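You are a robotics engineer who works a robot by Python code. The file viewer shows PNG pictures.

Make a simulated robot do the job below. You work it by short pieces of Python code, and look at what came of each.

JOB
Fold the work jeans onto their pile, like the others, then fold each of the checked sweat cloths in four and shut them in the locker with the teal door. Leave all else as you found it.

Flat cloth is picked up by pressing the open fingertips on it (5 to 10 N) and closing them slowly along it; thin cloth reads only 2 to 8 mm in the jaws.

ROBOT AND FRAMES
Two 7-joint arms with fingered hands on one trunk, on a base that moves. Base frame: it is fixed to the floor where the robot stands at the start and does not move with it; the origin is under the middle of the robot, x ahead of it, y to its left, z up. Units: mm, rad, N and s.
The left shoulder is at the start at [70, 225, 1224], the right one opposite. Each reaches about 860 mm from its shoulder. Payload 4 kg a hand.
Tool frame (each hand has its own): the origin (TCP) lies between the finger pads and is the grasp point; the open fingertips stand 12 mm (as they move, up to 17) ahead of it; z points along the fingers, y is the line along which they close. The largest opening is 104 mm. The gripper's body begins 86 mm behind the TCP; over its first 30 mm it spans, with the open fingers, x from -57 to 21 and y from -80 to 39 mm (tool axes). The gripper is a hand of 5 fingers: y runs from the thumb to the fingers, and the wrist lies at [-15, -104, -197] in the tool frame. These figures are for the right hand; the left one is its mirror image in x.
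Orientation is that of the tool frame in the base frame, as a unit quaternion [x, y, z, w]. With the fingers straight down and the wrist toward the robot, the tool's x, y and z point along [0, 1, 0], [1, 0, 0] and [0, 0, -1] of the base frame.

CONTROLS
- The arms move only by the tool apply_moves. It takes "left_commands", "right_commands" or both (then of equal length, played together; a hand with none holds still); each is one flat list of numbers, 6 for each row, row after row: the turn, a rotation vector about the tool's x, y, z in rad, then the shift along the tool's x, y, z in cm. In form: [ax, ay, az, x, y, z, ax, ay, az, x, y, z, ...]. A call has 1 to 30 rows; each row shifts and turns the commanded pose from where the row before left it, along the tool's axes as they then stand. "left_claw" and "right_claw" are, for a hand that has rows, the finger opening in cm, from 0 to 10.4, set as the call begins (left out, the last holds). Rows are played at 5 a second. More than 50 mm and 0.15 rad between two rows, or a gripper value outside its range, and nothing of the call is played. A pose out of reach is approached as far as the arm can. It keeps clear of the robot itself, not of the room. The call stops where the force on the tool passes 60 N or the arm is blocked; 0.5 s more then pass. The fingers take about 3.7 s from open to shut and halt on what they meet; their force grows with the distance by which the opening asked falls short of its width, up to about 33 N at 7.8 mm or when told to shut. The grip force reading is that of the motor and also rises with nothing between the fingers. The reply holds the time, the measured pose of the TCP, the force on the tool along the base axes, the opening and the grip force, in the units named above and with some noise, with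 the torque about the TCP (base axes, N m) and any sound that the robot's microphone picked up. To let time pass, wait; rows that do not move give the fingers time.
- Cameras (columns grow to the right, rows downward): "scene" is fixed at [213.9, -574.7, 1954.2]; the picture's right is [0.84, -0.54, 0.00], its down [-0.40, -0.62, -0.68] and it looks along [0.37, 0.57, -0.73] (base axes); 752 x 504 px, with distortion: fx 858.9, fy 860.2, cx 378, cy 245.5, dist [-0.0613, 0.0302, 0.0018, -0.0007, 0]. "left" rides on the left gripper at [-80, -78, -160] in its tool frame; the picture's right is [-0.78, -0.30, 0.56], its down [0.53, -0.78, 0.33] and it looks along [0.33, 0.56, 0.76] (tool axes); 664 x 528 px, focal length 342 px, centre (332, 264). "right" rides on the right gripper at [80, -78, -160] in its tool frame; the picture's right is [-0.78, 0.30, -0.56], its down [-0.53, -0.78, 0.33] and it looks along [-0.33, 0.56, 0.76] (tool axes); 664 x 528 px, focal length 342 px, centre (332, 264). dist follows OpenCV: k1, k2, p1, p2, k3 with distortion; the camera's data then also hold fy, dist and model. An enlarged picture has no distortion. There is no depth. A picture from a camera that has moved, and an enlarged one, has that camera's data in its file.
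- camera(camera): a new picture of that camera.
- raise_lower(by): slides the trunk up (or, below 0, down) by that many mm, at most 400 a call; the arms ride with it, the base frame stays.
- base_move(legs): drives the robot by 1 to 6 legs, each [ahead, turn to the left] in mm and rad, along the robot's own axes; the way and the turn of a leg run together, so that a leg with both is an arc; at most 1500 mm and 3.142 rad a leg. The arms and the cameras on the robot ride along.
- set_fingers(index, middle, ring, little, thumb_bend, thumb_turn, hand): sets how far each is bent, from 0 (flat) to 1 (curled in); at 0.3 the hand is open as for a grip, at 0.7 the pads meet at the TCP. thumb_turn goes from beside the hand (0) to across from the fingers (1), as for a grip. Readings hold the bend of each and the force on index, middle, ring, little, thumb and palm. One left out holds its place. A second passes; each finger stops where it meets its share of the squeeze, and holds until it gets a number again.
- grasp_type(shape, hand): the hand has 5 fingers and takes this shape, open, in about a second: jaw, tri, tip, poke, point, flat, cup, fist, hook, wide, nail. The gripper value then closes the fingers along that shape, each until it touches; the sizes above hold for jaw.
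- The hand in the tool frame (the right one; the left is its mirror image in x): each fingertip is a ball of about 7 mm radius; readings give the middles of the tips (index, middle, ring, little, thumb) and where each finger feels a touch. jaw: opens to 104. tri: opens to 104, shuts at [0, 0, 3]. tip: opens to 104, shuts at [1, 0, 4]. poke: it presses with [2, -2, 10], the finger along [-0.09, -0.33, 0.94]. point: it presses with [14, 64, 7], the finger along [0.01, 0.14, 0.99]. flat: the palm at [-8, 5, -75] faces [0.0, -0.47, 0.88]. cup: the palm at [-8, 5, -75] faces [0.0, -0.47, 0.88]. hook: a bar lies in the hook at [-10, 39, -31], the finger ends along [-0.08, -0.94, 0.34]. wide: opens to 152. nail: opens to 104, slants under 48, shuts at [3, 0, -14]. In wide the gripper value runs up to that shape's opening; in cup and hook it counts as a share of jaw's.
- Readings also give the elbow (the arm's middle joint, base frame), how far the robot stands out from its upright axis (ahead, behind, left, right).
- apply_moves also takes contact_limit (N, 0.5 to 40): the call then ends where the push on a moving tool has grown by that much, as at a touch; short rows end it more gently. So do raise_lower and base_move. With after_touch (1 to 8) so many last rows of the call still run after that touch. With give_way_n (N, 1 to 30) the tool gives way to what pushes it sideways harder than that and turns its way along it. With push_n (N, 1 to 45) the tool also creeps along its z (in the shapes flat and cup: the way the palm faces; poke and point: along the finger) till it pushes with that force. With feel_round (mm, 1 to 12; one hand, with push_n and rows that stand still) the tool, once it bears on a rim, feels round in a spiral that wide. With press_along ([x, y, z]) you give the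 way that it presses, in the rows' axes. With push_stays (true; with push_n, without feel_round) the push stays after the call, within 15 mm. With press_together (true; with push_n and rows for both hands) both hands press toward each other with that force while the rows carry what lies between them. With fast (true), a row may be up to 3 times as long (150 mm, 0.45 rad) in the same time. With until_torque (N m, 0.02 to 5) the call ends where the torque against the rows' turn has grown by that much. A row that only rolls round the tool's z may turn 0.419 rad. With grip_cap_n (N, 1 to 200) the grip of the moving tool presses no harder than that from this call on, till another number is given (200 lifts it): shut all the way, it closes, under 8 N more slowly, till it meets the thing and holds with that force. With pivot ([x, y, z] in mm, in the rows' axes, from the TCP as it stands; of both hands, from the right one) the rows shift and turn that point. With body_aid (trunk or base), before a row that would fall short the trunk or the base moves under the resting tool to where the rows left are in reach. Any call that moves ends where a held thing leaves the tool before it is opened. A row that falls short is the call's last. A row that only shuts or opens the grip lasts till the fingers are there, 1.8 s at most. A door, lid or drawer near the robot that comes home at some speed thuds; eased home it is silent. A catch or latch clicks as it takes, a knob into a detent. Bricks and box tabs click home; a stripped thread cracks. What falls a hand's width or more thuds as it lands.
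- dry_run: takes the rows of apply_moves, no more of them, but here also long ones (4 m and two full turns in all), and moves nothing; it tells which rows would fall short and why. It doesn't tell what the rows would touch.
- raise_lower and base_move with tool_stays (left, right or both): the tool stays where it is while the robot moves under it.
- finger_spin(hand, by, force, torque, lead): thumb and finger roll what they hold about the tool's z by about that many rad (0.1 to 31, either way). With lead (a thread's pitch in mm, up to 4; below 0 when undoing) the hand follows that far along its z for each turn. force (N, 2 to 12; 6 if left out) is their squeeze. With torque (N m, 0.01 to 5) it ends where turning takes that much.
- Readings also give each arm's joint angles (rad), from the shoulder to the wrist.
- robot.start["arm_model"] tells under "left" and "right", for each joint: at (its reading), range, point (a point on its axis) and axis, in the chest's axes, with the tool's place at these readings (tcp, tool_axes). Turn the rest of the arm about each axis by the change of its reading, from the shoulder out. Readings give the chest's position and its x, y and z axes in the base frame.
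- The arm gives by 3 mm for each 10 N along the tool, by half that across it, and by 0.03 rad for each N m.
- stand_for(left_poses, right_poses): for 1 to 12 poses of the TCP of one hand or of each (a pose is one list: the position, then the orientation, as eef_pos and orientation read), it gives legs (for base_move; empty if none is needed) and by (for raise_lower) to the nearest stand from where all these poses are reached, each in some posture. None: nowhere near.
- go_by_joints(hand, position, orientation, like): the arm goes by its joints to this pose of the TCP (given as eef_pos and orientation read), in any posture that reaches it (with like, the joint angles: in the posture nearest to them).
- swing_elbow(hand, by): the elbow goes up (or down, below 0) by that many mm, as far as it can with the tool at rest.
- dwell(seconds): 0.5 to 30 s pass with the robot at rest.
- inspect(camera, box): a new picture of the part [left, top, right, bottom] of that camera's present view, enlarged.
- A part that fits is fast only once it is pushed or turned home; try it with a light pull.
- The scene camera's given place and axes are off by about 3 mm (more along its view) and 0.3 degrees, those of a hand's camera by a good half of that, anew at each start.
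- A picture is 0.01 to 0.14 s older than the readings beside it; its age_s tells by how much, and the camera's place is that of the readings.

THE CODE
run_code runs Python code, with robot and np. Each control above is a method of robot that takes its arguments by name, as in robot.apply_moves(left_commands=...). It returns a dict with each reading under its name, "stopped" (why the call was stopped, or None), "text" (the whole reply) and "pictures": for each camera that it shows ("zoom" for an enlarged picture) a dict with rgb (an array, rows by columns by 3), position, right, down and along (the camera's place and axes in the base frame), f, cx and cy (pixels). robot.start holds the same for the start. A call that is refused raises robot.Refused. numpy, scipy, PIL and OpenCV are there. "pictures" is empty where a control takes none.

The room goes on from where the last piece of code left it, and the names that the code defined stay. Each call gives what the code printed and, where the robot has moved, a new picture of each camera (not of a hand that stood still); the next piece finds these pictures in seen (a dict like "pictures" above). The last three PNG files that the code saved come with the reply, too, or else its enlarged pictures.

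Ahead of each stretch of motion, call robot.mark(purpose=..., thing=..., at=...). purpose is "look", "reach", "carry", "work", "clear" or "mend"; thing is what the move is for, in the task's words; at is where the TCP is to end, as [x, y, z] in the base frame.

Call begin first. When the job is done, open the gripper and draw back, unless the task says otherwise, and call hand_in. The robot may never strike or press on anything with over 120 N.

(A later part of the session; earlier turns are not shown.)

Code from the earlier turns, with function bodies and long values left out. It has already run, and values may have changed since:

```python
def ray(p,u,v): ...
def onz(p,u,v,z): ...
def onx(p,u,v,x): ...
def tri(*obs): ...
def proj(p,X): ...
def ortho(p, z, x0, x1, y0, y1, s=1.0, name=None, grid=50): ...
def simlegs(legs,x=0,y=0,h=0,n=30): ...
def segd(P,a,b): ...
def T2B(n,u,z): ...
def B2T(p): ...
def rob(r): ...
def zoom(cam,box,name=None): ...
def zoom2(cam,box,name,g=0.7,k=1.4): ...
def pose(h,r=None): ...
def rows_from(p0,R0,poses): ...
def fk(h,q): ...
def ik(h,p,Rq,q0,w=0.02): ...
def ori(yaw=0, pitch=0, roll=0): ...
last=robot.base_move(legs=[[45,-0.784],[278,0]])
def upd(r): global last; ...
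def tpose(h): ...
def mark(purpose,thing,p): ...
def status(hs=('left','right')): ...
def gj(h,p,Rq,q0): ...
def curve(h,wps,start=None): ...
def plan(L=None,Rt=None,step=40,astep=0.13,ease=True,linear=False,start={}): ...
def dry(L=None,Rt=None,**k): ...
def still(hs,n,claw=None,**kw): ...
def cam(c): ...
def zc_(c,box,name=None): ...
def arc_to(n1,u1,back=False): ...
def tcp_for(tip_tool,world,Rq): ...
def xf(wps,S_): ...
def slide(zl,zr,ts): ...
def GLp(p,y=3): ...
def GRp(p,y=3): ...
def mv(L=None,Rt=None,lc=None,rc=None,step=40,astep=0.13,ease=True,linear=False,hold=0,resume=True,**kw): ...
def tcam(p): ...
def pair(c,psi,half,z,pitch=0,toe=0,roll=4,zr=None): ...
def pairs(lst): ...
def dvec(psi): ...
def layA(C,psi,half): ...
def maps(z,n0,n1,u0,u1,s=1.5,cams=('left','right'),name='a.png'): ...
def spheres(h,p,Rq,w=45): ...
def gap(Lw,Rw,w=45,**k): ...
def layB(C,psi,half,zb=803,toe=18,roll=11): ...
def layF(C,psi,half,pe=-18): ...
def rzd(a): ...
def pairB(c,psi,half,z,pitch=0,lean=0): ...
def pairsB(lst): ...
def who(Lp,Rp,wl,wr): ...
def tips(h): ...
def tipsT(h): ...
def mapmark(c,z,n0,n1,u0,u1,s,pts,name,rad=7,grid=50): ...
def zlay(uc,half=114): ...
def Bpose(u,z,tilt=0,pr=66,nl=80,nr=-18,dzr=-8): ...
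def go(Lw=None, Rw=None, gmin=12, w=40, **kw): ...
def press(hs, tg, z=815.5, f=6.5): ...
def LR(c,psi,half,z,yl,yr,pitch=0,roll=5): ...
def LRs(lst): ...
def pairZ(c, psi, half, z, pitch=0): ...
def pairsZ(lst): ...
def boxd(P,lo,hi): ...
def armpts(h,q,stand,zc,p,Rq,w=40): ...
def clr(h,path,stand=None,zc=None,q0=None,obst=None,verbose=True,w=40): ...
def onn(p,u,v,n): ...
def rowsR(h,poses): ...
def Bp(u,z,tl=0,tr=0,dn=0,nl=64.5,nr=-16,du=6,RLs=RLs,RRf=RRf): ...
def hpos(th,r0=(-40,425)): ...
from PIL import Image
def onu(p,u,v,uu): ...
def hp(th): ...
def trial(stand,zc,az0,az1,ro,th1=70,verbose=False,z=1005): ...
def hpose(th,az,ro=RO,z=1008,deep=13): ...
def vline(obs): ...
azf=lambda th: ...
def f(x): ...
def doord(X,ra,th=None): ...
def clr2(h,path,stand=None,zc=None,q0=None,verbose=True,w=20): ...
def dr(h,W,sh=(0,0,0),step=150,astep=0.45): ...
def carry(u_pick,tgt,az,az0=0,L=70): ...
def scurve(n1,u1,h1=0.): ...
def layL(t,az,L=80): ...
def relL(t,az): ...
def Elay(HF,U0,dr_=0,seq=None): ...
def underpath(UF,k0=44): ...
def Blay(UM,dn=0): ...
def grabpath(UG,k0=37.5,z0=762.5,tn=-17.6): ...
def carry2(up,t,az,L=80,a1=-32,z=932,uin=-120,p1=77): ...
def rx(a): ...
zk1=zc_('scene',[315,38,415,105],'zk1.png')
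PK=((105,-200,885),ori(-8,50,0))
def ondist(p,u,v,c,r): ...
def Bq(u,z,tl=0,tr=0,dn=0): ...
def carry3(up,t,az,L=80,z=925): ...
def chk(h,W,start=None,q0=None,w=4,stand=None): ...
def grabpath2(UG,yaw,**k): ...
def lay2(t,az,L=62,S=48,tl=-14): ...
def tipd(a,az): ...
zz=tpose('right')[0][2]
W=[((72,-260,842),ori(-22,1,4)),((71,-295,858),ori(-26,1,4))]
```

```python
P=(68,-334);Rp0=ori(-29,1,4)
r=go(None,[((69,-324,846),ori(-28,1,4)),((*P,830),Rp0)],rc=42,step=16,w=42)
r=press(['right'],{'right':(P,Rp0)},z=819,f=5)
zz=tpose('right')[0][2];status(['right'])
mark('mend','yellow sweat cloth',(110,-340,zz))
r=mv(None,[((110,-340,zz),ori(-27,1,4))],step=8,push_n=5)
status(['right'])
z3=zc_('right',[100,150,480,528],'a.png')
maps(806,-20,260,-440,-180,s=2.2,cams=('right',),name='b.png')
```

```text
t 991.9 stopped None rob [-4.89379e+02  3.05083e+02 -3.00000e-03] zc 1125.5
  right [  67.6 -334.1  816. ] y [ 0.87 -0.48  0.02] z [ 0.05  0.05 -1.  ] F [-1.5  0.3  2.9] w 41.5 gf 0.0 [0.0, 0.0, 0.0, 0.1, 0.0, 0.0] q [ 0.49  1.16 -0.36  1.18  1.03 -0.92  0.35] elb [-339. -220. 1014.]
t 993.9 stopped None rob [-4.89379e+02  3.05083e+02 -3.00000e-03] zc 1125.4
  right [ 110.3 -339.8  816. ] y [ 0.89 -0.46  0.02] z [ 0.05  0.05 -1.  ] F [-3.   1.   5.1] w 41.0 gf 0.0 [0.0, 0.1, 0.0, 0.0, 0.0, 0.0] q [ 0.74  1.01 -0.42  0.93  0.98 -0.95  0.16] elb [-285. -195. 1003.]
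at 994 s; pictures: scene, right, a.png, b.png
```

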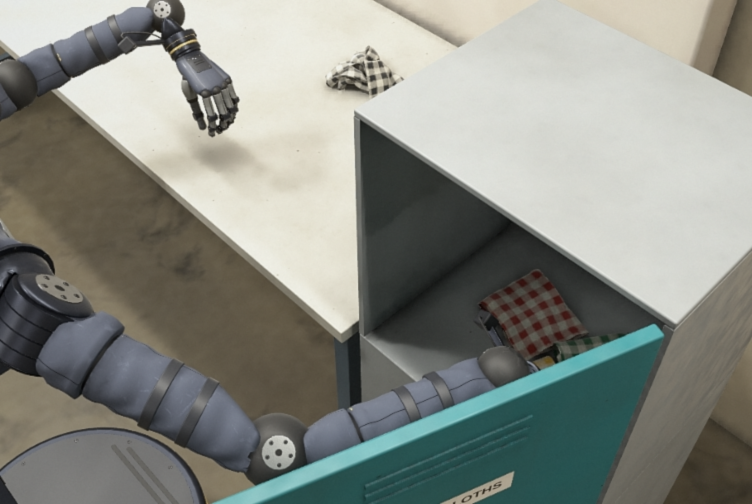

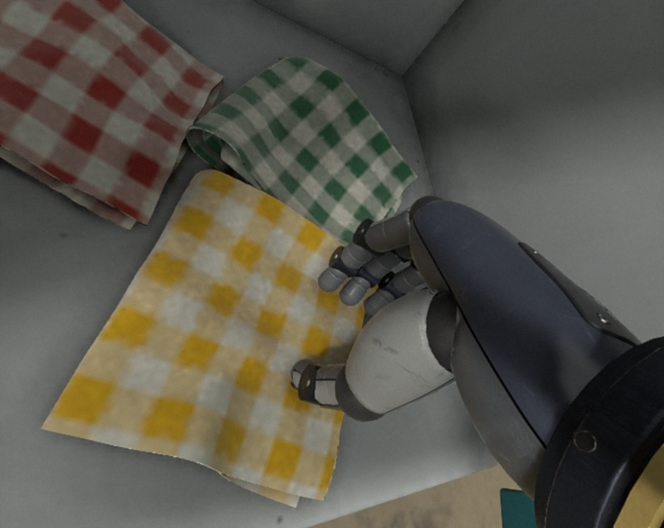

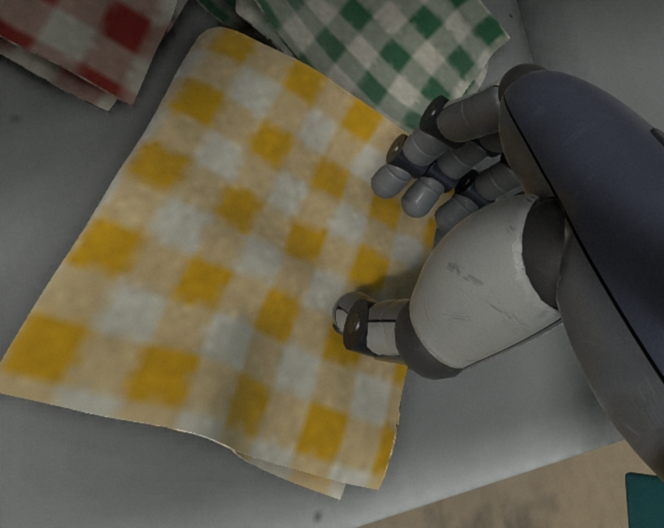

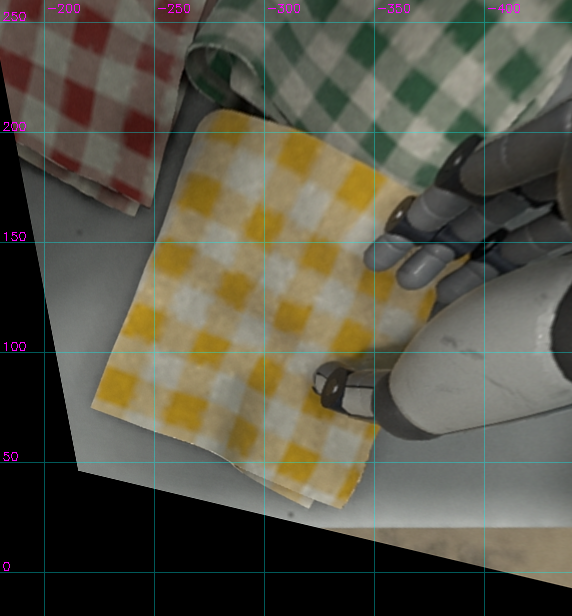

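```python
mark('clear','yellow sweat cloth',PK[0])
W=[((110,-339,842),ori(-27,2,4)),((104,-300,885),ori(-22,18,2)),((102,-240,895),ori(-13,38,0)),PK]
chk('right',W,w=42)
r=go(None,W[:3],step=28,w=42);status(['right'])
z3=zc_('right',[100,150,520,528],'a.png')
```

```text
err 0.02 jlim 0.79 wall 69.0 floor 14.0 door 41.0 table 145.0
t 996.0 stopped None rob [-4.89379e+02  3.05083e+02 -3.00000e-03] zc 1125.4
  right [ 102.6 -240.5  891.4] y [ 0.77 -0.18  0.61] z [ 0.59 -0.14 -0.79] F [ 1.  -0.7 -0.5] w 41.0 gf 0.1 [0.0, 0.0, 0.0, 0.0, 0.0, 0.0] q [-0.06  1.12  0.05  1.69  0.35 -0.44  0.82] elb [-409. -217.  982.]
at 996 s; pictures: scene, right, a.png
```

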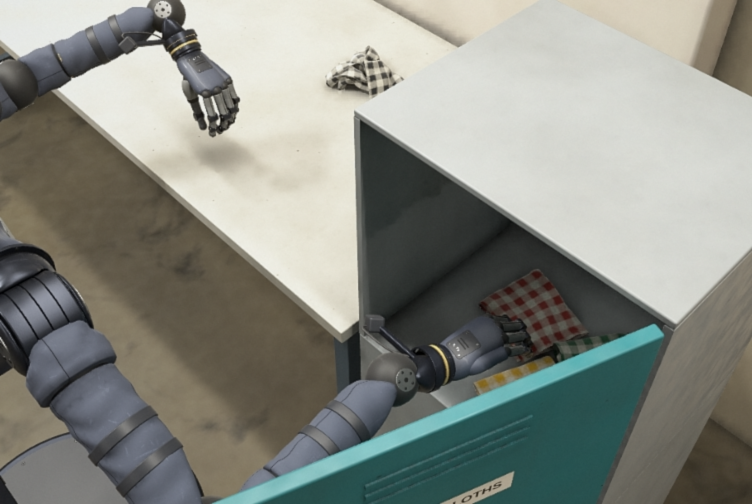

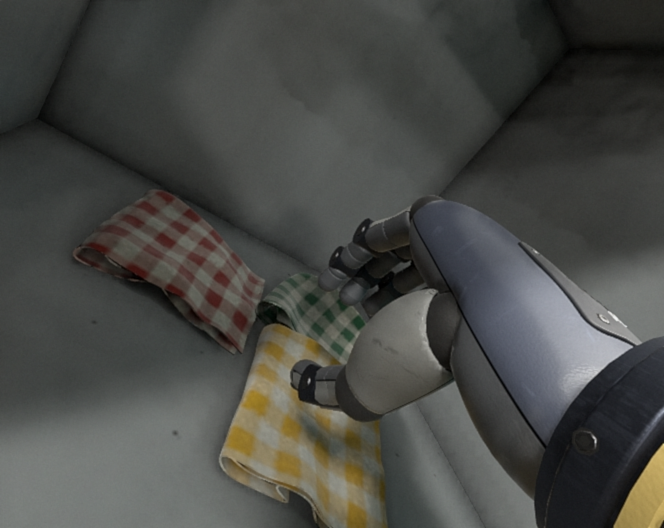

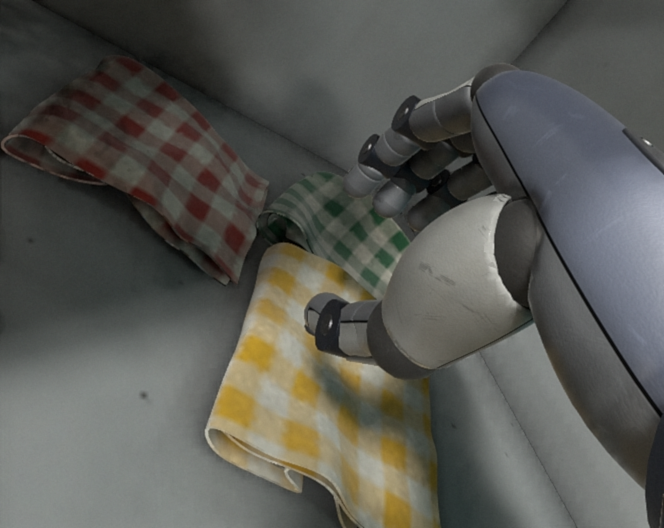

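```python
zs=zc_('scene',[315,35,415,110],'a.png')
Image.fromarray(zk1['rgb']).save('b.png');print(zk1['position'])
pl=cam('left');print(proj(pl,[[520,480,810]]))
```

```text
[-554.16460881 -662.65578526 1954.2       ]
[[ 45.42476222 539.34305836 370.44719142]]
at 996 s; pictures: a.png, b.png
```

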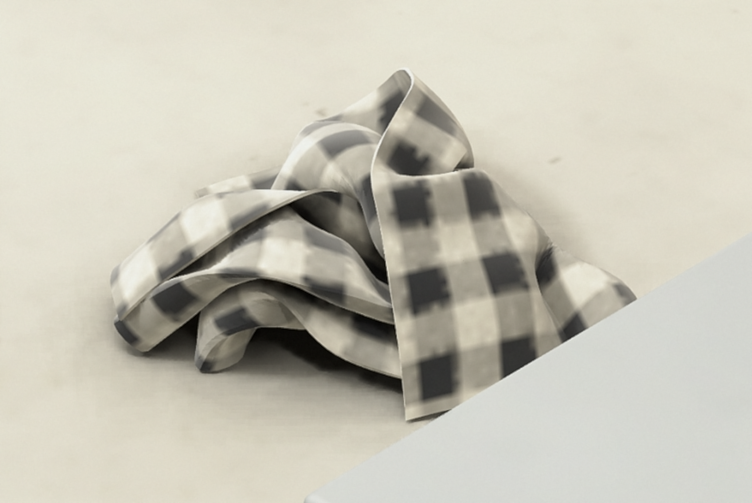

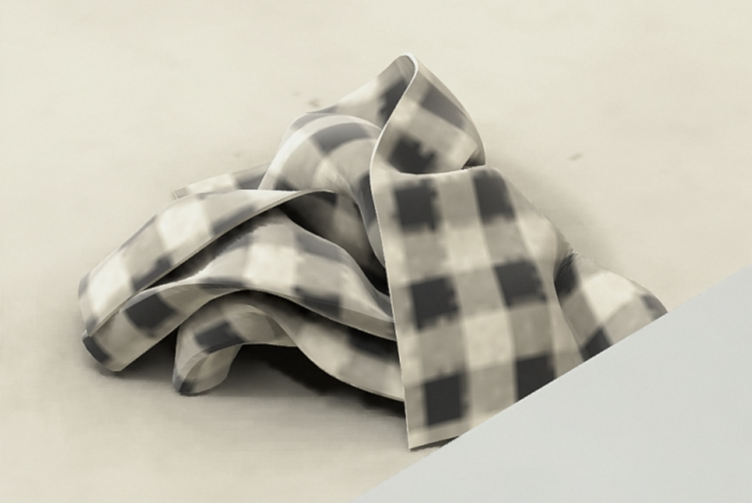

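```python
print(onz(zs,405,420,804).round())
WL=[((125,440,935),ori(-62,0,-4)),((165,420,950),ori(-35,0,-4))]
chk('left',WL,w=42)
mark('reach','black sweat cloth',(480,410,815))
r=go(WL,[((104,-218,890),ori(-10,45,0)),PK],lc=42,step=26,w=42);status()
pl=cam('left');uv=proj(pl,[[a,b,810] for a in (400,640) for b in (350,600)]);print(uv.round())
zl=zc_('left',[uv[:,0].min(),max(0,uv[:,1].min()),uv[:,0].max(),uv[:,1].max()],'a.png')
```

```text
[469. 435. 804.]
err 0.01 jlim 0.52 wall 394.0 floor 434.0 door 787.0 table 98.0
t 998.3 stopped None rob [-4.89379e+02  3.05083e+02 -3.00000e-03] zc 1126.1
  left [164.9 419.7 949.6] y [ 0.82 -0.57 -0.  ] z [-0.04 -0.06 -1.  ] F [-0.3 -0.4  0.7] w 39.5 gf 0.1 [0.0, 0.0, 0.0, 0.0, 0.0, 0.0] q [ 1.29  0.55 -1.04  1.4   1.23 -1.24  0.14] elb [-137.  687. 1055.]
  right [ 104.8 -199.8  885. ] y [ 0.64 -0.09  0.77] z [ 0.76 -0.1  -0.64] F [ 0.2 -1.4 -1.6] w 41.0 gf 0.1 [0.0, 0.0, 0.1, 0.0, 0.0, 0.0] q [-0.11  0.86  0.15  1.71  0.12 -0.21  0.75] elb [-424. -172.  913.]
[[289. 223. 452.]
 [188. 392. 430.]
 [202. 186. 600.]
 [124. 311. 578.]]
at 998 s; pictures: scene, right, left, a.png
```

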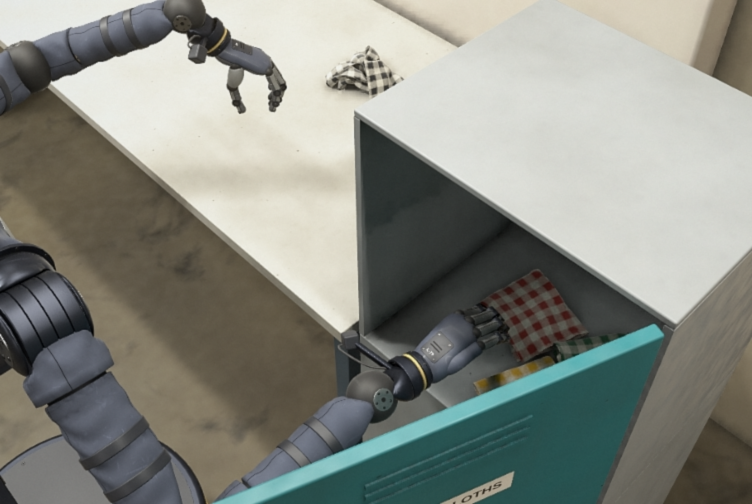

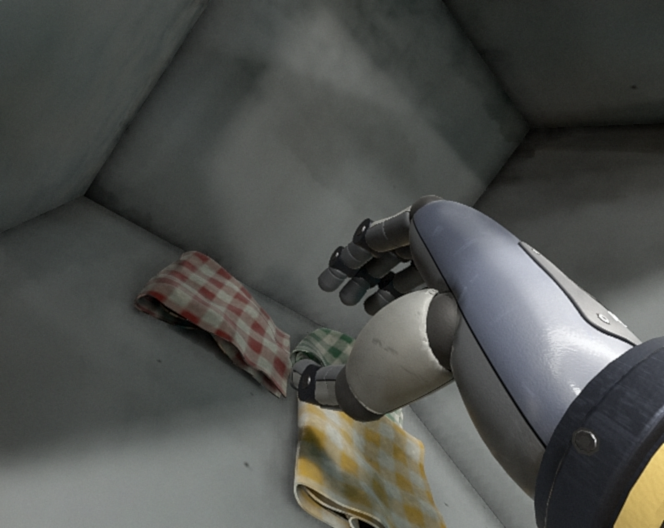

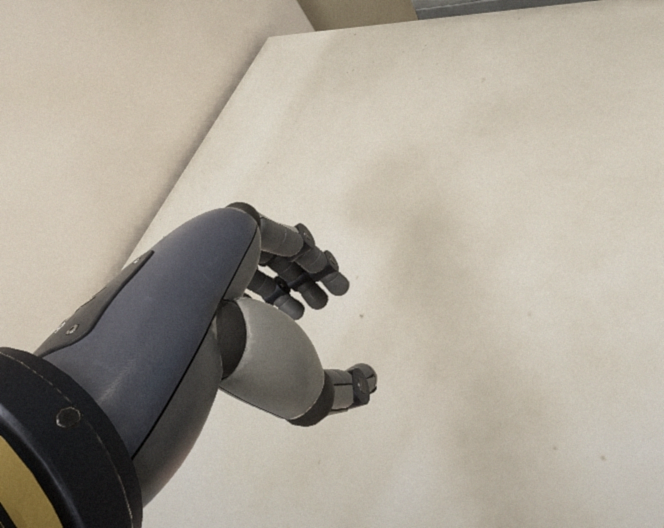

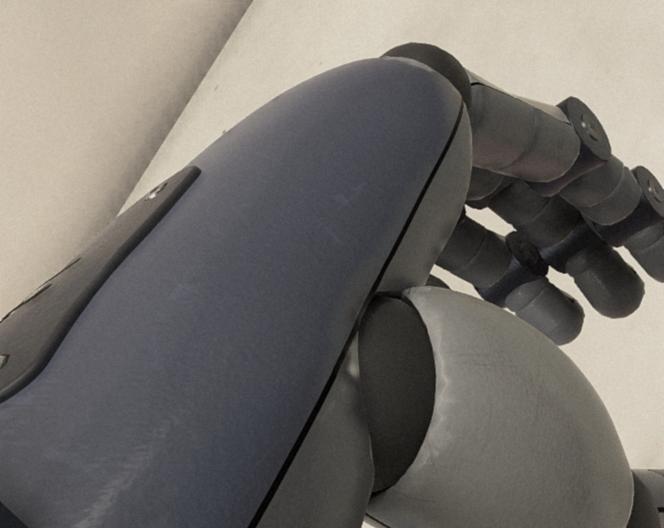

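```python
print({k:v for k,v in last.items() if 'stand' in k or 'out' in k})
s0=rob(last);q=last['right_joint angles']
for n0 in np.linspace(s0[0],-209,8):
    q,out=clr2('right',[tpose('right')],stand=np.array([n0,s0[1],s0[2]]),q0=q,w=42)
for n0 in (-209,-230):
  for P in ((490,415),(480,400)):
    q,out=clr2('left',[((*P,900),ori(-35,0,-4)),((*P,815),ori(-35,0,-4))],stand=np.array([n0,s0[1],s0[2]]),w=42)
```

```text
{"left joints allow a turn about the tool's z of": [1.222, -2.443], "right joints allow a turn about the tool's z of": [5.236, -4.712], 'stands out': [720.0, 270.0, 460.0, 560.0]}
[ 105. -200.  885.] 0.0 0.0 [-0.1   0.87  0.15  1.71  0.13 -0.21  0.75] elb [-423. -173.  914.] wall 82 floor 51 door 85 table 146
[ 105. -200.  885.] 0.0 0.0 [-0.29  0.85  0.29  1.82  0.13 -0.2   0.75] elb [-423. -171.  916.] wall 82 floor 51 door 87 table 146
[ 105. -200.  885.] 0.0 0.0 [-0.47  0.82  0.42  1.92  0.14 -0.17  0.76] elb [-423. -166.  921.] wall 82 floor 51 door 92 table 146
[ 105. -200.  885.] 0.0 0.0 [-0.63  0.77  0.54  2.01  0.15 -0.13  0.76] elb [-423. -157.  931.] wall 82 floor 51 door 101 table 146
[ 105. -200.  885.] 0.0 0.0 [-0.79  0.71  0.64  2.07  0.16 -0.07  0.76] elb [-421. -144.  944.] wall 82 floor 51 door 114 table 146
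[ 105. -200.  885.] 0.0 0.0 [-0.93  0.64  0.72  2.13  0.16  0.    0.77] elb [-417. -128.  961.] wall 82 floor 51 door 131 table 146
[ 105. -200.  885.] 0.0 0.0 [-1.06  0.57  0.79  2.17  0.17  0.1   0.78] elb [-410. -108.  982.] wall 82 floor 51 door 151 table 146
[ 105. -200.  885.] 0.1 0.0 [-1.12  0.44  0.85  2.19 -0.19  0.21  1.12] elb [-398.  -74.  988.] wall 82 floor 51 door 182 table 146
[490 415 900] 0.0 0.0 [ 1.26  0.43 -1.06  1.14  1.23 -1.13 -0.01] elb [ 157.  652. 1041.] wall 402 floor 423 door 840 table 85
[490 415 815] 0.0 0.0 [ 1.14  0.41 -1.09  1.06  1.19 -0.98 -0.07] elb [ 147.  644. 1004.] wall 402 floor 406 door 840 table 0
[480 400 900] 0.0 0.0 [ 1.25  0.43 -1.07  1.19  1.2  -1.13  0.05] elb [ 156.  652. 1039.] wall 385 floor 407 door 840 table 85
[480 400 815] 0.0 0.0 [ 1.13  0.41 -1.1   1.12  1.16 -0.98 -0.  ] elb [ 146.  644. 1002.] wall 385 floor 389 door 840 table 0
[490 415 900] 0.0 0.0 [ 1.29  0.37 -1.05  0.99  1.25 -1.12 -0.1 ] elb [ 145.  632. 1048.] wall 402 floor 423 door 833 table 85
[490 415 815] 0.0 0.0 [ 1.17  0.34 -1.07  0.91  1.23 -0.97 -0.17] elb [ 136.  622. 1011.] wall 402 floor 406 door 833 table 0
[480 400 900] 0.0 0.0 [ 1.28  0.37 -1.06  1.06  1.22 -1.12 -0.03] elb [ 144.  633. 1045.] wall 385 floor 407 door 833 table 85
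[480 400 815] 0.0 0.0 [ 1.16  0.35 -1.09  0.98  1.19 -0.97 -0.1 ] elb [ 134.  625. 1008.] wall 385 floor 389 door 833 table 0
at 998 s; pictures: none, as the robot has not moved
```

```python
q,out=clr2('left',[((490,415,815),ori(-35,0,-4)),((500,400,815),ori(-50,0,-4))],stand=np.array([-244,s0[1],s0[2]]),w=42)
mark('reach','black sweat cloth',(410,420,950))
r=upd(robot.base_move(legs=[[245,0]],tool_stays='right'));status()
pl=cam('left');uv=proj(pl,[[a,b,810] for a in (420,640) for b in (350,600)]);print(uv.round())
```

```text
[490 415 815] 0.0 0.0 [ 1.19  0.29 -1.06  0.79  1.25 -0.97 -0.25] elb [ 129.  605. 1017.] wall 402 floor 406 door 829 table 0
[500 400 815] 0.2 0.0 [ 1.31  0.06 -0.92  0.28  1.42 -1.05 -0.85] elb [ 149.  533. 1052.] wall 380 floor 384 door 829 table 0
t 1003.7 stopped None rob [-2.42603e+02  3.05300e+02 -1.00000e-03] zc 1126.1
  left [411.3 419.  949.4] y [ 0.82 -0.58 -0.  ] z [-0.04 -0.05 -1.  ] F [ 1.5 -0.4  0.1] w 39.5 gf 0.0 [0.0, 0.0, 0.0, 0.1, 0.1, 0.0] q [ 1.29  0.55 -1.04  1.4   1.23 -1.24  0.14] elb [ 109.  686. 1054.]
  right [ 105.9 -200.5  884.5] y [ 0.64 -0.09  0.76] z [ 0.76 -0.1  -0.64] F [ 1.  -0.8 -1.2] w 41.0 gf 0.0 [0.0, 0.0, 0.0, 0.0, 0.1, 0.0] q [-1.08  0.55  0.8   2.17  0.19  0.11  0.75] elb [-408. -106.  985.]
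[[444. 290. 312.]
 [308. 547. 290.]
 [291. 225. 448.]
 [190. 397. 425.]]
at 1004 s; pictures: scene, left
```

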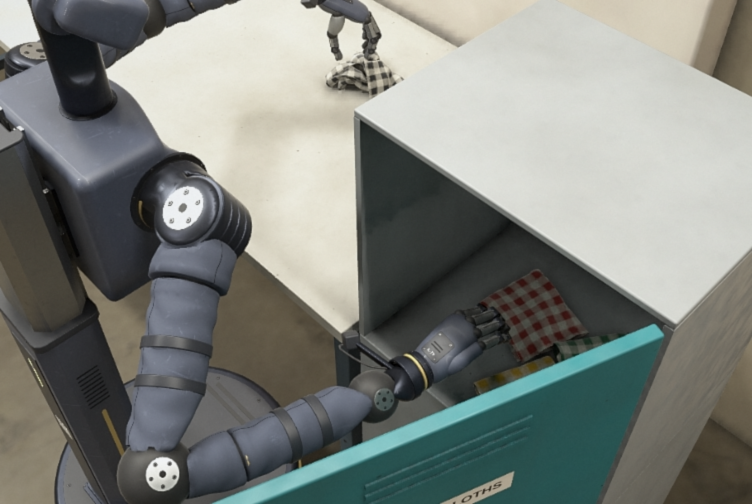

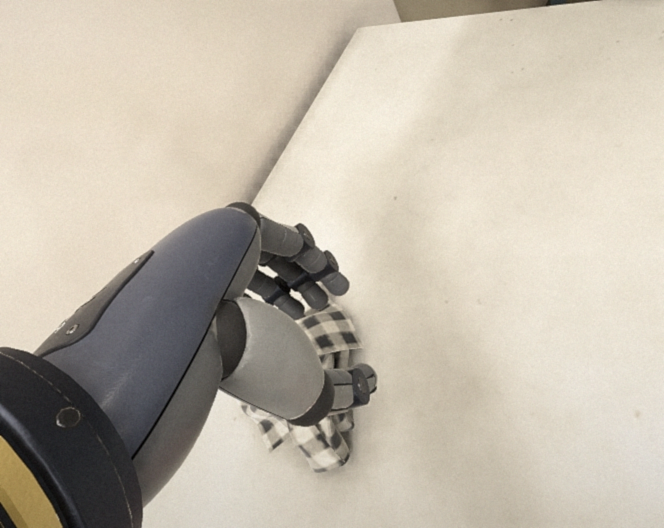

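```python
zl=zc_('left',[270,280,400,385],'a.png')
Image.fromarray(np.hstack([ortho(zl,815,430,600,360,520,3.5,grid=25),ortho(zs,815,430,600,360,520,3.5,grid=25)])).save('b.png')
```

```text
at 1004 s; pictures: a.png, b.png
```

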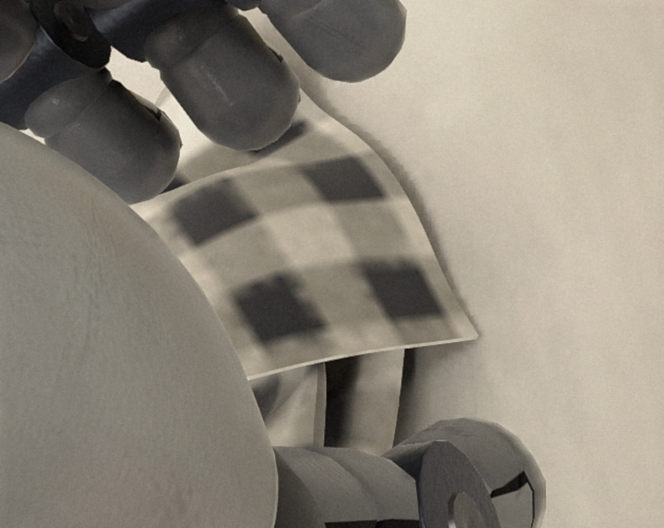

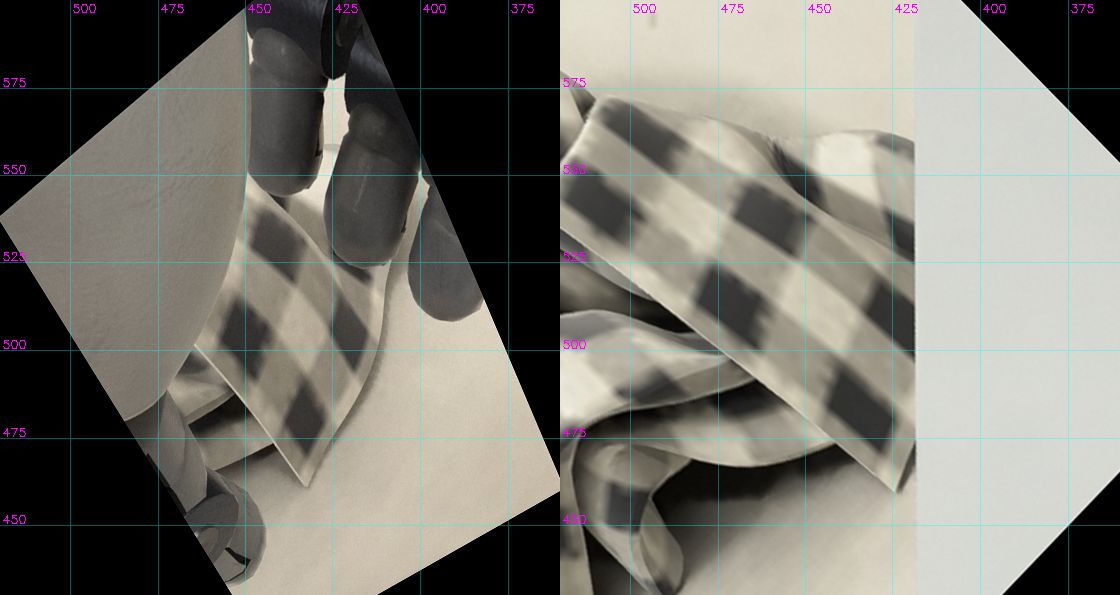

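```python
for nm,a,b in (('corner',(478,338),(405,420)),('sq00',(400,290),(437,375)),('sq10',(278,308),(428,289)),('sq11',(213,210),(504,273)),('sq01',(345,180),(517,355))):
    print(nm,tri((zl,*a),(zs,*b)))
for a in ((397,448),(405,350),(325,440),(385,160),(302,92)): print(a,onz(zl,*a,803).round())
```

```text
corner (array([466.5, 433.2, 805.8]), [0.9, 0.9])
sq00 (array([480.5, 432.7, 816.8]), [0.9, 0.9])
sq10 (array([488.9, 445.9, 839.4]), [1.1, 1.1])
sq11 (array([515.4, 437.7, 836.6]), [1.1, 1.1])
sq01 (array([503.4, 419.7, 819.4]), [1.6, 1.6])
(397, 448) [471. 460. 803.]
(405, 350) [480. 444. 803.]
(325, 440) [486. 468. 803.]
(385, 160) [506. 413. 803.]
(302, 92) [534. 409. 803.]
at 1004 s; pictures: none, as the robot has not moved
```

```python
th=tipsT('left');p,q=tpose('left');tho=q.inv().apply(th[4]-p);print(tho.round(1))
def bythumb(P,Rq): return (np.array(P,float)-Rq.apply(tho),Rq)
Rt=ori(-12,30,-3)
W=[bythumb((445,428,885),ori(-22,18,-3)),bythumb((470,431,842),Rt),bythumb((474,432,822),Rt)]
chk('left',W+[bythumb((474,432,809.5),Rt),bythumb((426,402,809.5),Rt)],w=40)
mark('reach','black sweat cloth',tuple(bythumb((474,432,810),Rt)[0]))
r=go(W,None,step=24,w=40);status(['left']);print(tipsT('left').round())
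zl=zc_('left',[240,230,460,450],'a.png')
```

```text
[  0.4 -28.2   3.2]
err 0.01 jlim 0.82 wall 354.0 floor 377.0 door 829.0 table -2.0
t 1005.9 stopped None rob [-2.42701e+02  3.05319e+02 -1.00000e-03] zc 1126.1
  left [495.8 427.5 839.1] y [ 0.85 -0.18  0.5 ] z [ 0.48 -0.16 -0.87] F [-0.1 -1.4 -0.4] w 39.5 gf 0.0 [0.1, 0.1, 0.0, 0.0, 0.0, 0.0] q [ 0.86  0.48 -0.92  1.38  0.26 -0.64  0.76] elb [ 62. 668. 938.]
[[520. 416. 849.]
 [525. 434. 849.]
 [526. 448. 851.]
 [526. 467. 863.]
 [473. 432. 822.]]
at 1006 s; pictures: scene, left, a.png
```

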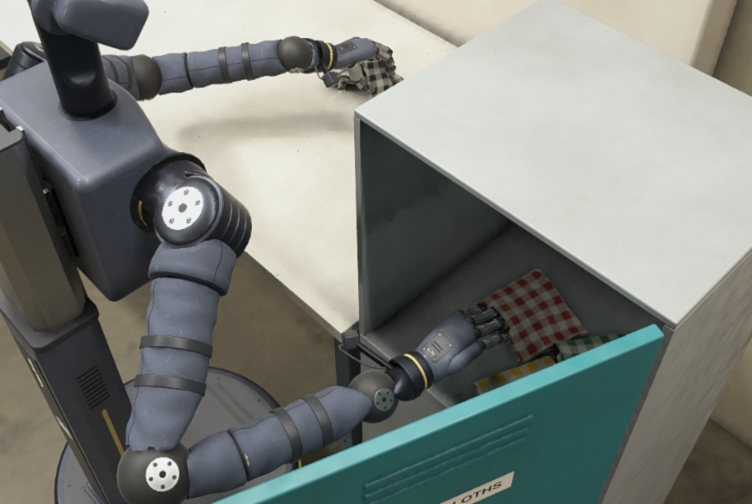

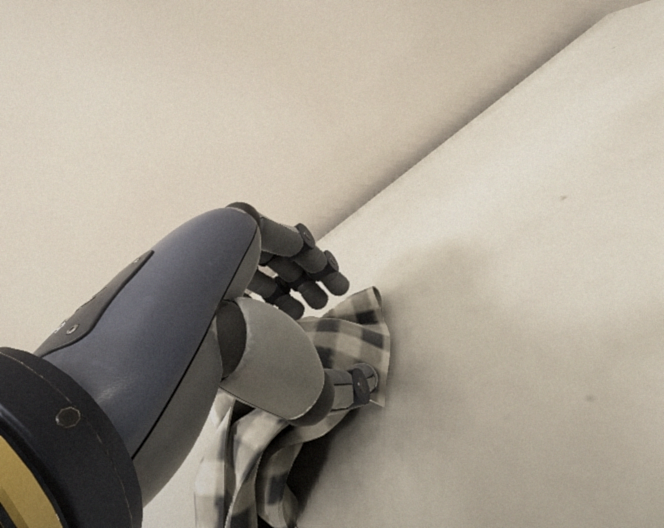

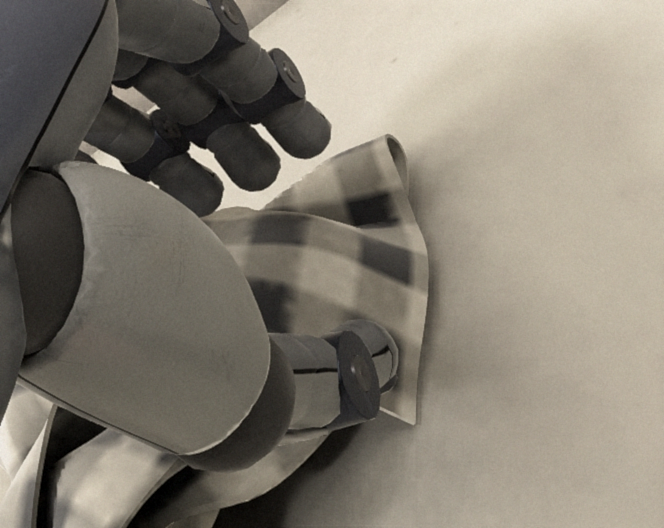

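```python
r=mv([bythumb((475,432,810),Rt)],None,step=7)
r=still(['left'],3,push_n=4.5);status(['left']);T0=tipsT('left')[4];print(T0.round(1))
mark('work','black sweat cloth',tuple(bythumb((424,400,T0[2]),Rt)[0]))
p,q=tpose('left')
r=mv([(p+[-50,-32,0],q)],None,step=10);status(['left']);print(tipsT('left').round())
zl=zc_('left',[180,200,480,500],'a.png');zs=zc_('scene',[300,30,420,125],'b.png')
```

```text
t 1007.7 stopped None rob [-2.42701e+02  3.05319e+02 -1.00000e-03] zc 1125.8
  left [498.7 426.  826.2] y [ 0.85 -0.18  0.5 ] z [ 0.48 -0.16 -0.87] F [ 0.9 -0.1  3.4] w 41.9 gf 0.0 [0.0, 0.1, 0.0, 0.0, 0.0, 0.0] q [ 0.85  0.47 -0.94  1.34  0.24 -0.6   0.78] elb [ 63. 663. 936.]
[476.4 430.9 809.4]
t 1009.6 stopped None rob [-2.42701e+02  3.05319e+02 -1.00000e-03] zc 1125.8
  left [449.8 394.2 826.7] y [ 0.85 -0.18  0.5 ] z [ 0.48 -0.15 -0.86] F [ 4.9 -0.6  3.8] w 42.7 gf 0.1 [0.0, 0.1, 0.0, 0.1, 0.0, 0.0] q [ 0.74  0.46 -0.89  1.55  0.1  -0.75  0.85] elb [ 39. 663. 910.]
[[474. 383. 837.]
 [478. 400. 837.]
 [480. 415. 839.]
 [480. 433. 851.]
 [427. 399. 809.]]
at 1010 s; pictures: scene, left, a.png, b.png
```

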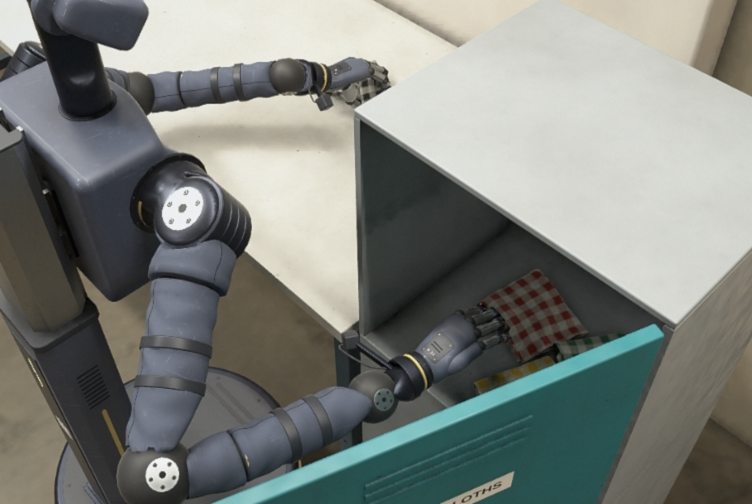

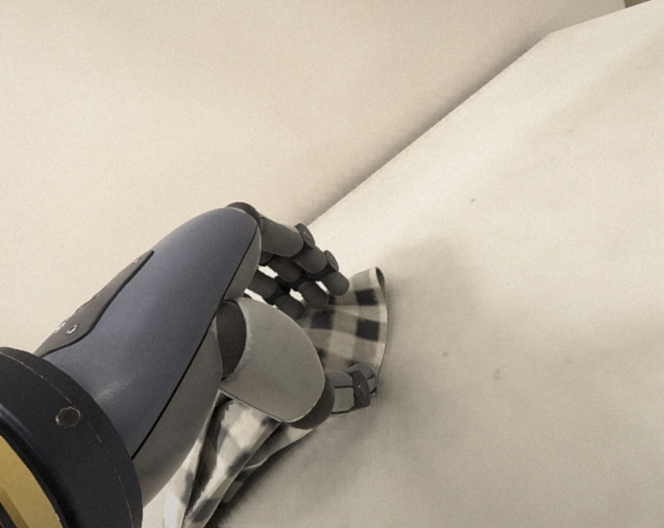

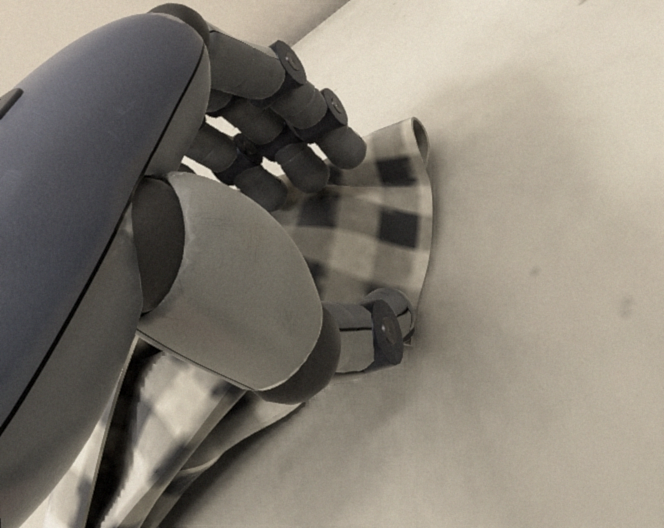

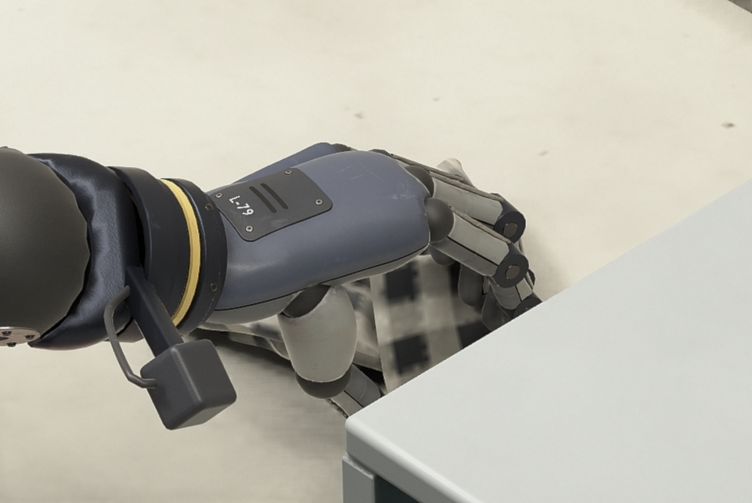

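```python
mark('carry','black sweat cloth',(204,394,826.7))
r=upd(robot.base_move(legs=[[-246,0]],tool_stays='right'));status();print(tipsT('left').round())
zs=zc_('scene',[200,60,400,220],'a.png')
```

```text
t 1015.0 stopped None rob [-4.90017e+02  3.07041e+02 -1.00000e-03] zc 1125.8
  left [204.6 393.  827.1] y [ 0.85 -0.18  0.5 ] z [ 0.48 -0.16 -0.86] F [ 4.4 -2.   4.9] w 42.9 gf 0.1 [0.0, 0.0, 0.0, 0.0, 0.1, 0.0] q [ 0.74  0.46 -0.89  1.55  0.1  -0.75  0.85] elb [-204.  663.  910.]
  right [ 105.  -201.7  885.2] y [ 0.64 -0.09  0.77] z [ 0.76 -0.1  -0.64] F [-0.5 -0.7 -1.4] w 41.0 gf 0.0 [0.0, 0.0, 0.1, 0.1, 0.0, 0.0] q [-0.1   0.86  0.16  1.71  0.17 -0.21  0.7 ] elb [-422. -171.  911.]
[[229. 381. 838.]
 [233. 399. 837.]
 [235. 414. 840.]
 [235. 432. 851.]
 [182. 397. 810.]]
at 1015 s; pictures: scene, left, a.png
```

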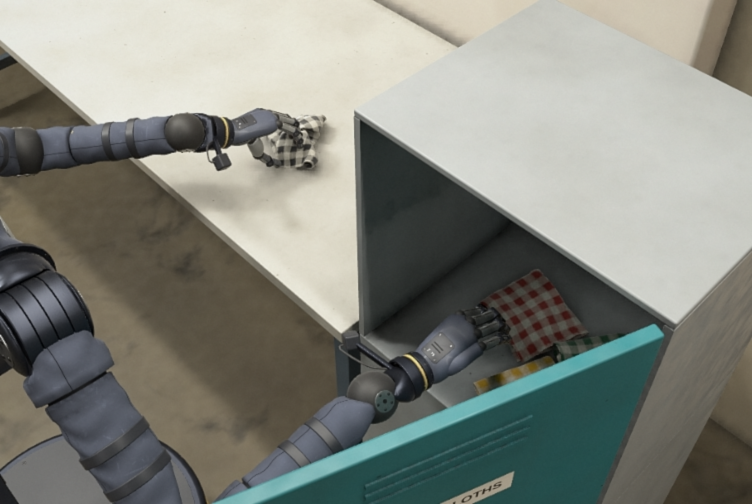

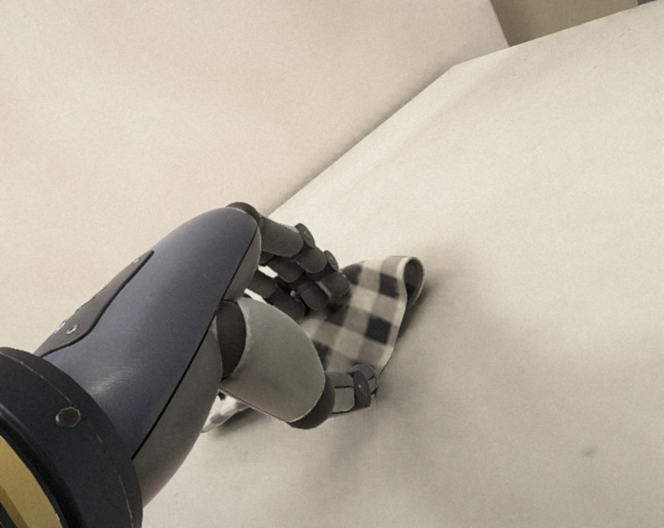

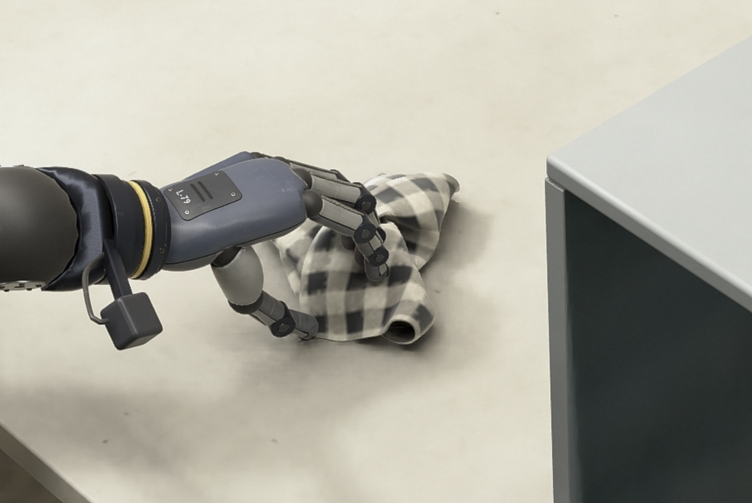

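```python
th=tipsT('left');p,q=tpose('left');tho=q.inv().apply(th[4]-p);zt=th[4][2];print(tho.round(1),zt)
WL=[bythumb((*P,zt),ori(y,31,-3)) for P,y in (((160,391),-13),((135,386),-15),((108,392),-22),((88,412),-33),((76,445),-46),((72,485),-58))]
WR=[((30,-168,898),ori(-22,66,0)),((-50,-112,902),ori(-30,73,0)),((-72,-10,890),ori(-26,72,0)),((-55,85,872),ori(-10,58,0)),((0,160,888),ori(8,28,2)),((55,240,905),ori(14,12,3))]
chk('left',WL,w=42);chk('right',WR,w=42)
mark('carry','black sweat cloth',tuple(WL[-1][0]))
r=go(WL,WR,step=32,w=42);status();print(tipsT('left').round())
zs=zc_('scene',[170,90,330,220],'a.png')
pr=cam('right');uv=proj(pr,[[a,b,810] for a in (40,240) for b in (320,520)]);print(uv.round())
```

```text
[ -0.5 -29.    3.2] 809.804307277531
err 0.2 jlim 0.69 wall 347.0 floor 370.0 door 752.0 table -2.0
err 0.05 jlim 0.03 wall 67.0 floor 53.0 door 107.0 table 58.0
t 1021.0 stopped None rob [-4.89919e+02  3.07022e+02 -1.00000e-03] zc 1125.7
  left [ 85.7 466.3 826.8] y [ 0.46 -0.73  0.51] z [ 0.23 -0.46 -0.86] F [ 1.1 -0.3  0.5] w 40.7 gf 0.1 [0.0, 0.0, 0.0, 0.0, 0.0, 0.0] q [ 1.71  0.86 -2.4   1.6   0.76  0.47  0.75] elb [-191.  771. 1143.]
  right [ 56.1 240.7 904.9] y [0.95 0.24 0.2 ] z [ 0.18  0.1  -0.98] F [-1.1 -1.3 -1.5] w 41.0 gf 0.1 [0.0, 0.0, 0.0, 0.1, 0.0, 0.0] q [ 0.61  0.28 -0.58  2.07  0.3  -1.59  0.53] elb [-223.   -3.  873.]
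[[ 94. 441. 838.]
 [110. 450. 837.]
 [122. 459. 839.]
 [135. 472. 851.]
 [ 73. 486. 809.]]
[[ 152.  323.  233.]
 [-107.  112.  210.]
 [ 290.  203.  383.]
 [ 148.   72.  360.]]
at 1021 s; pictures: scene, right, left, a.png
```

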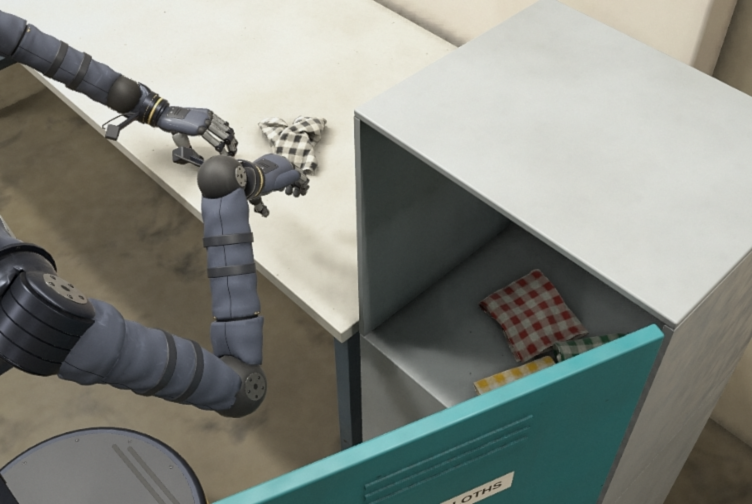

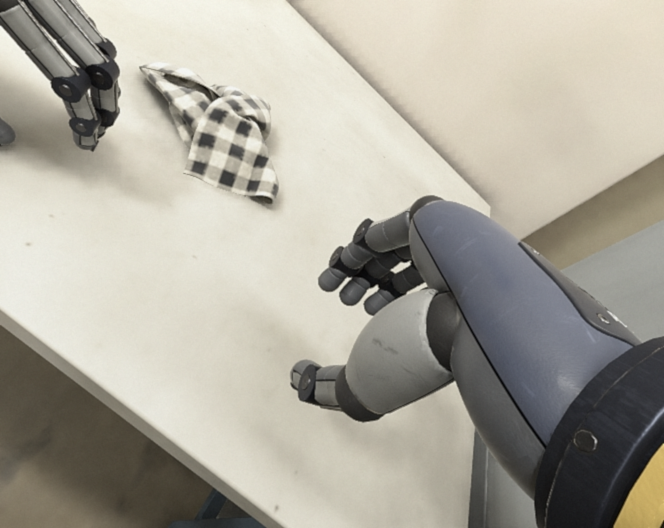

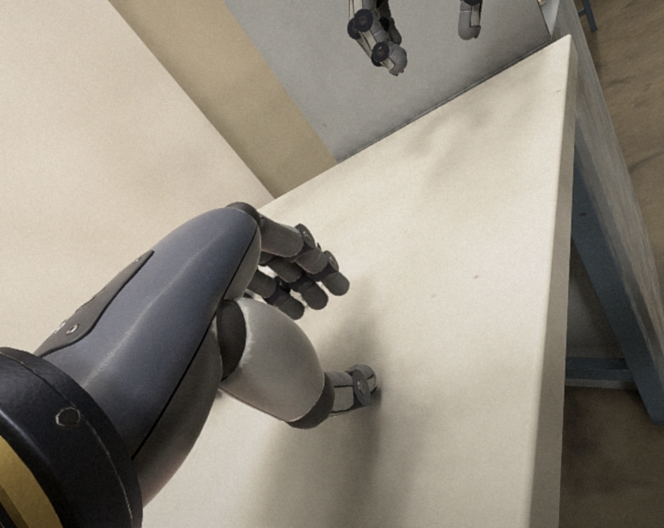

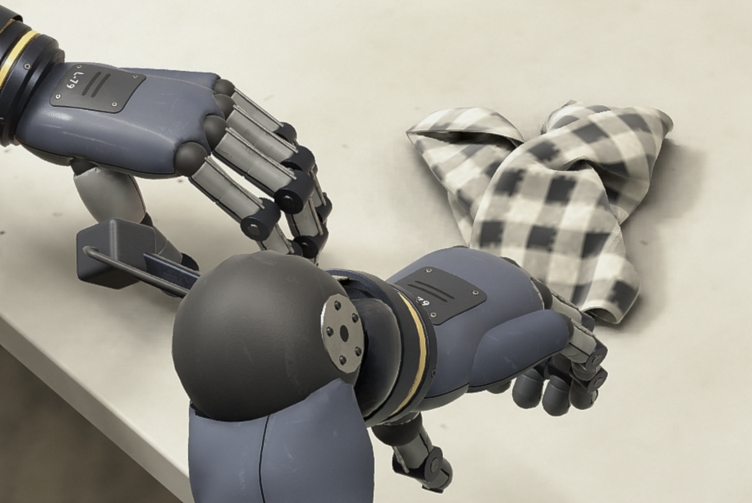

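```python
zr=zc_('right',[120,50,320,210],'a.png');zs=zc_('scene',[245,105,345,180],'b.png')
Image.fromarray(np.hstack([ortho(zr,810,150,380,290,530,2.8,grid=50),ortho(zs,810,150,380,290,530,2.8,grid=50)])).save('c.png')
```

```text
at 1021 s; pictures: a.png, b.png, c.png
```

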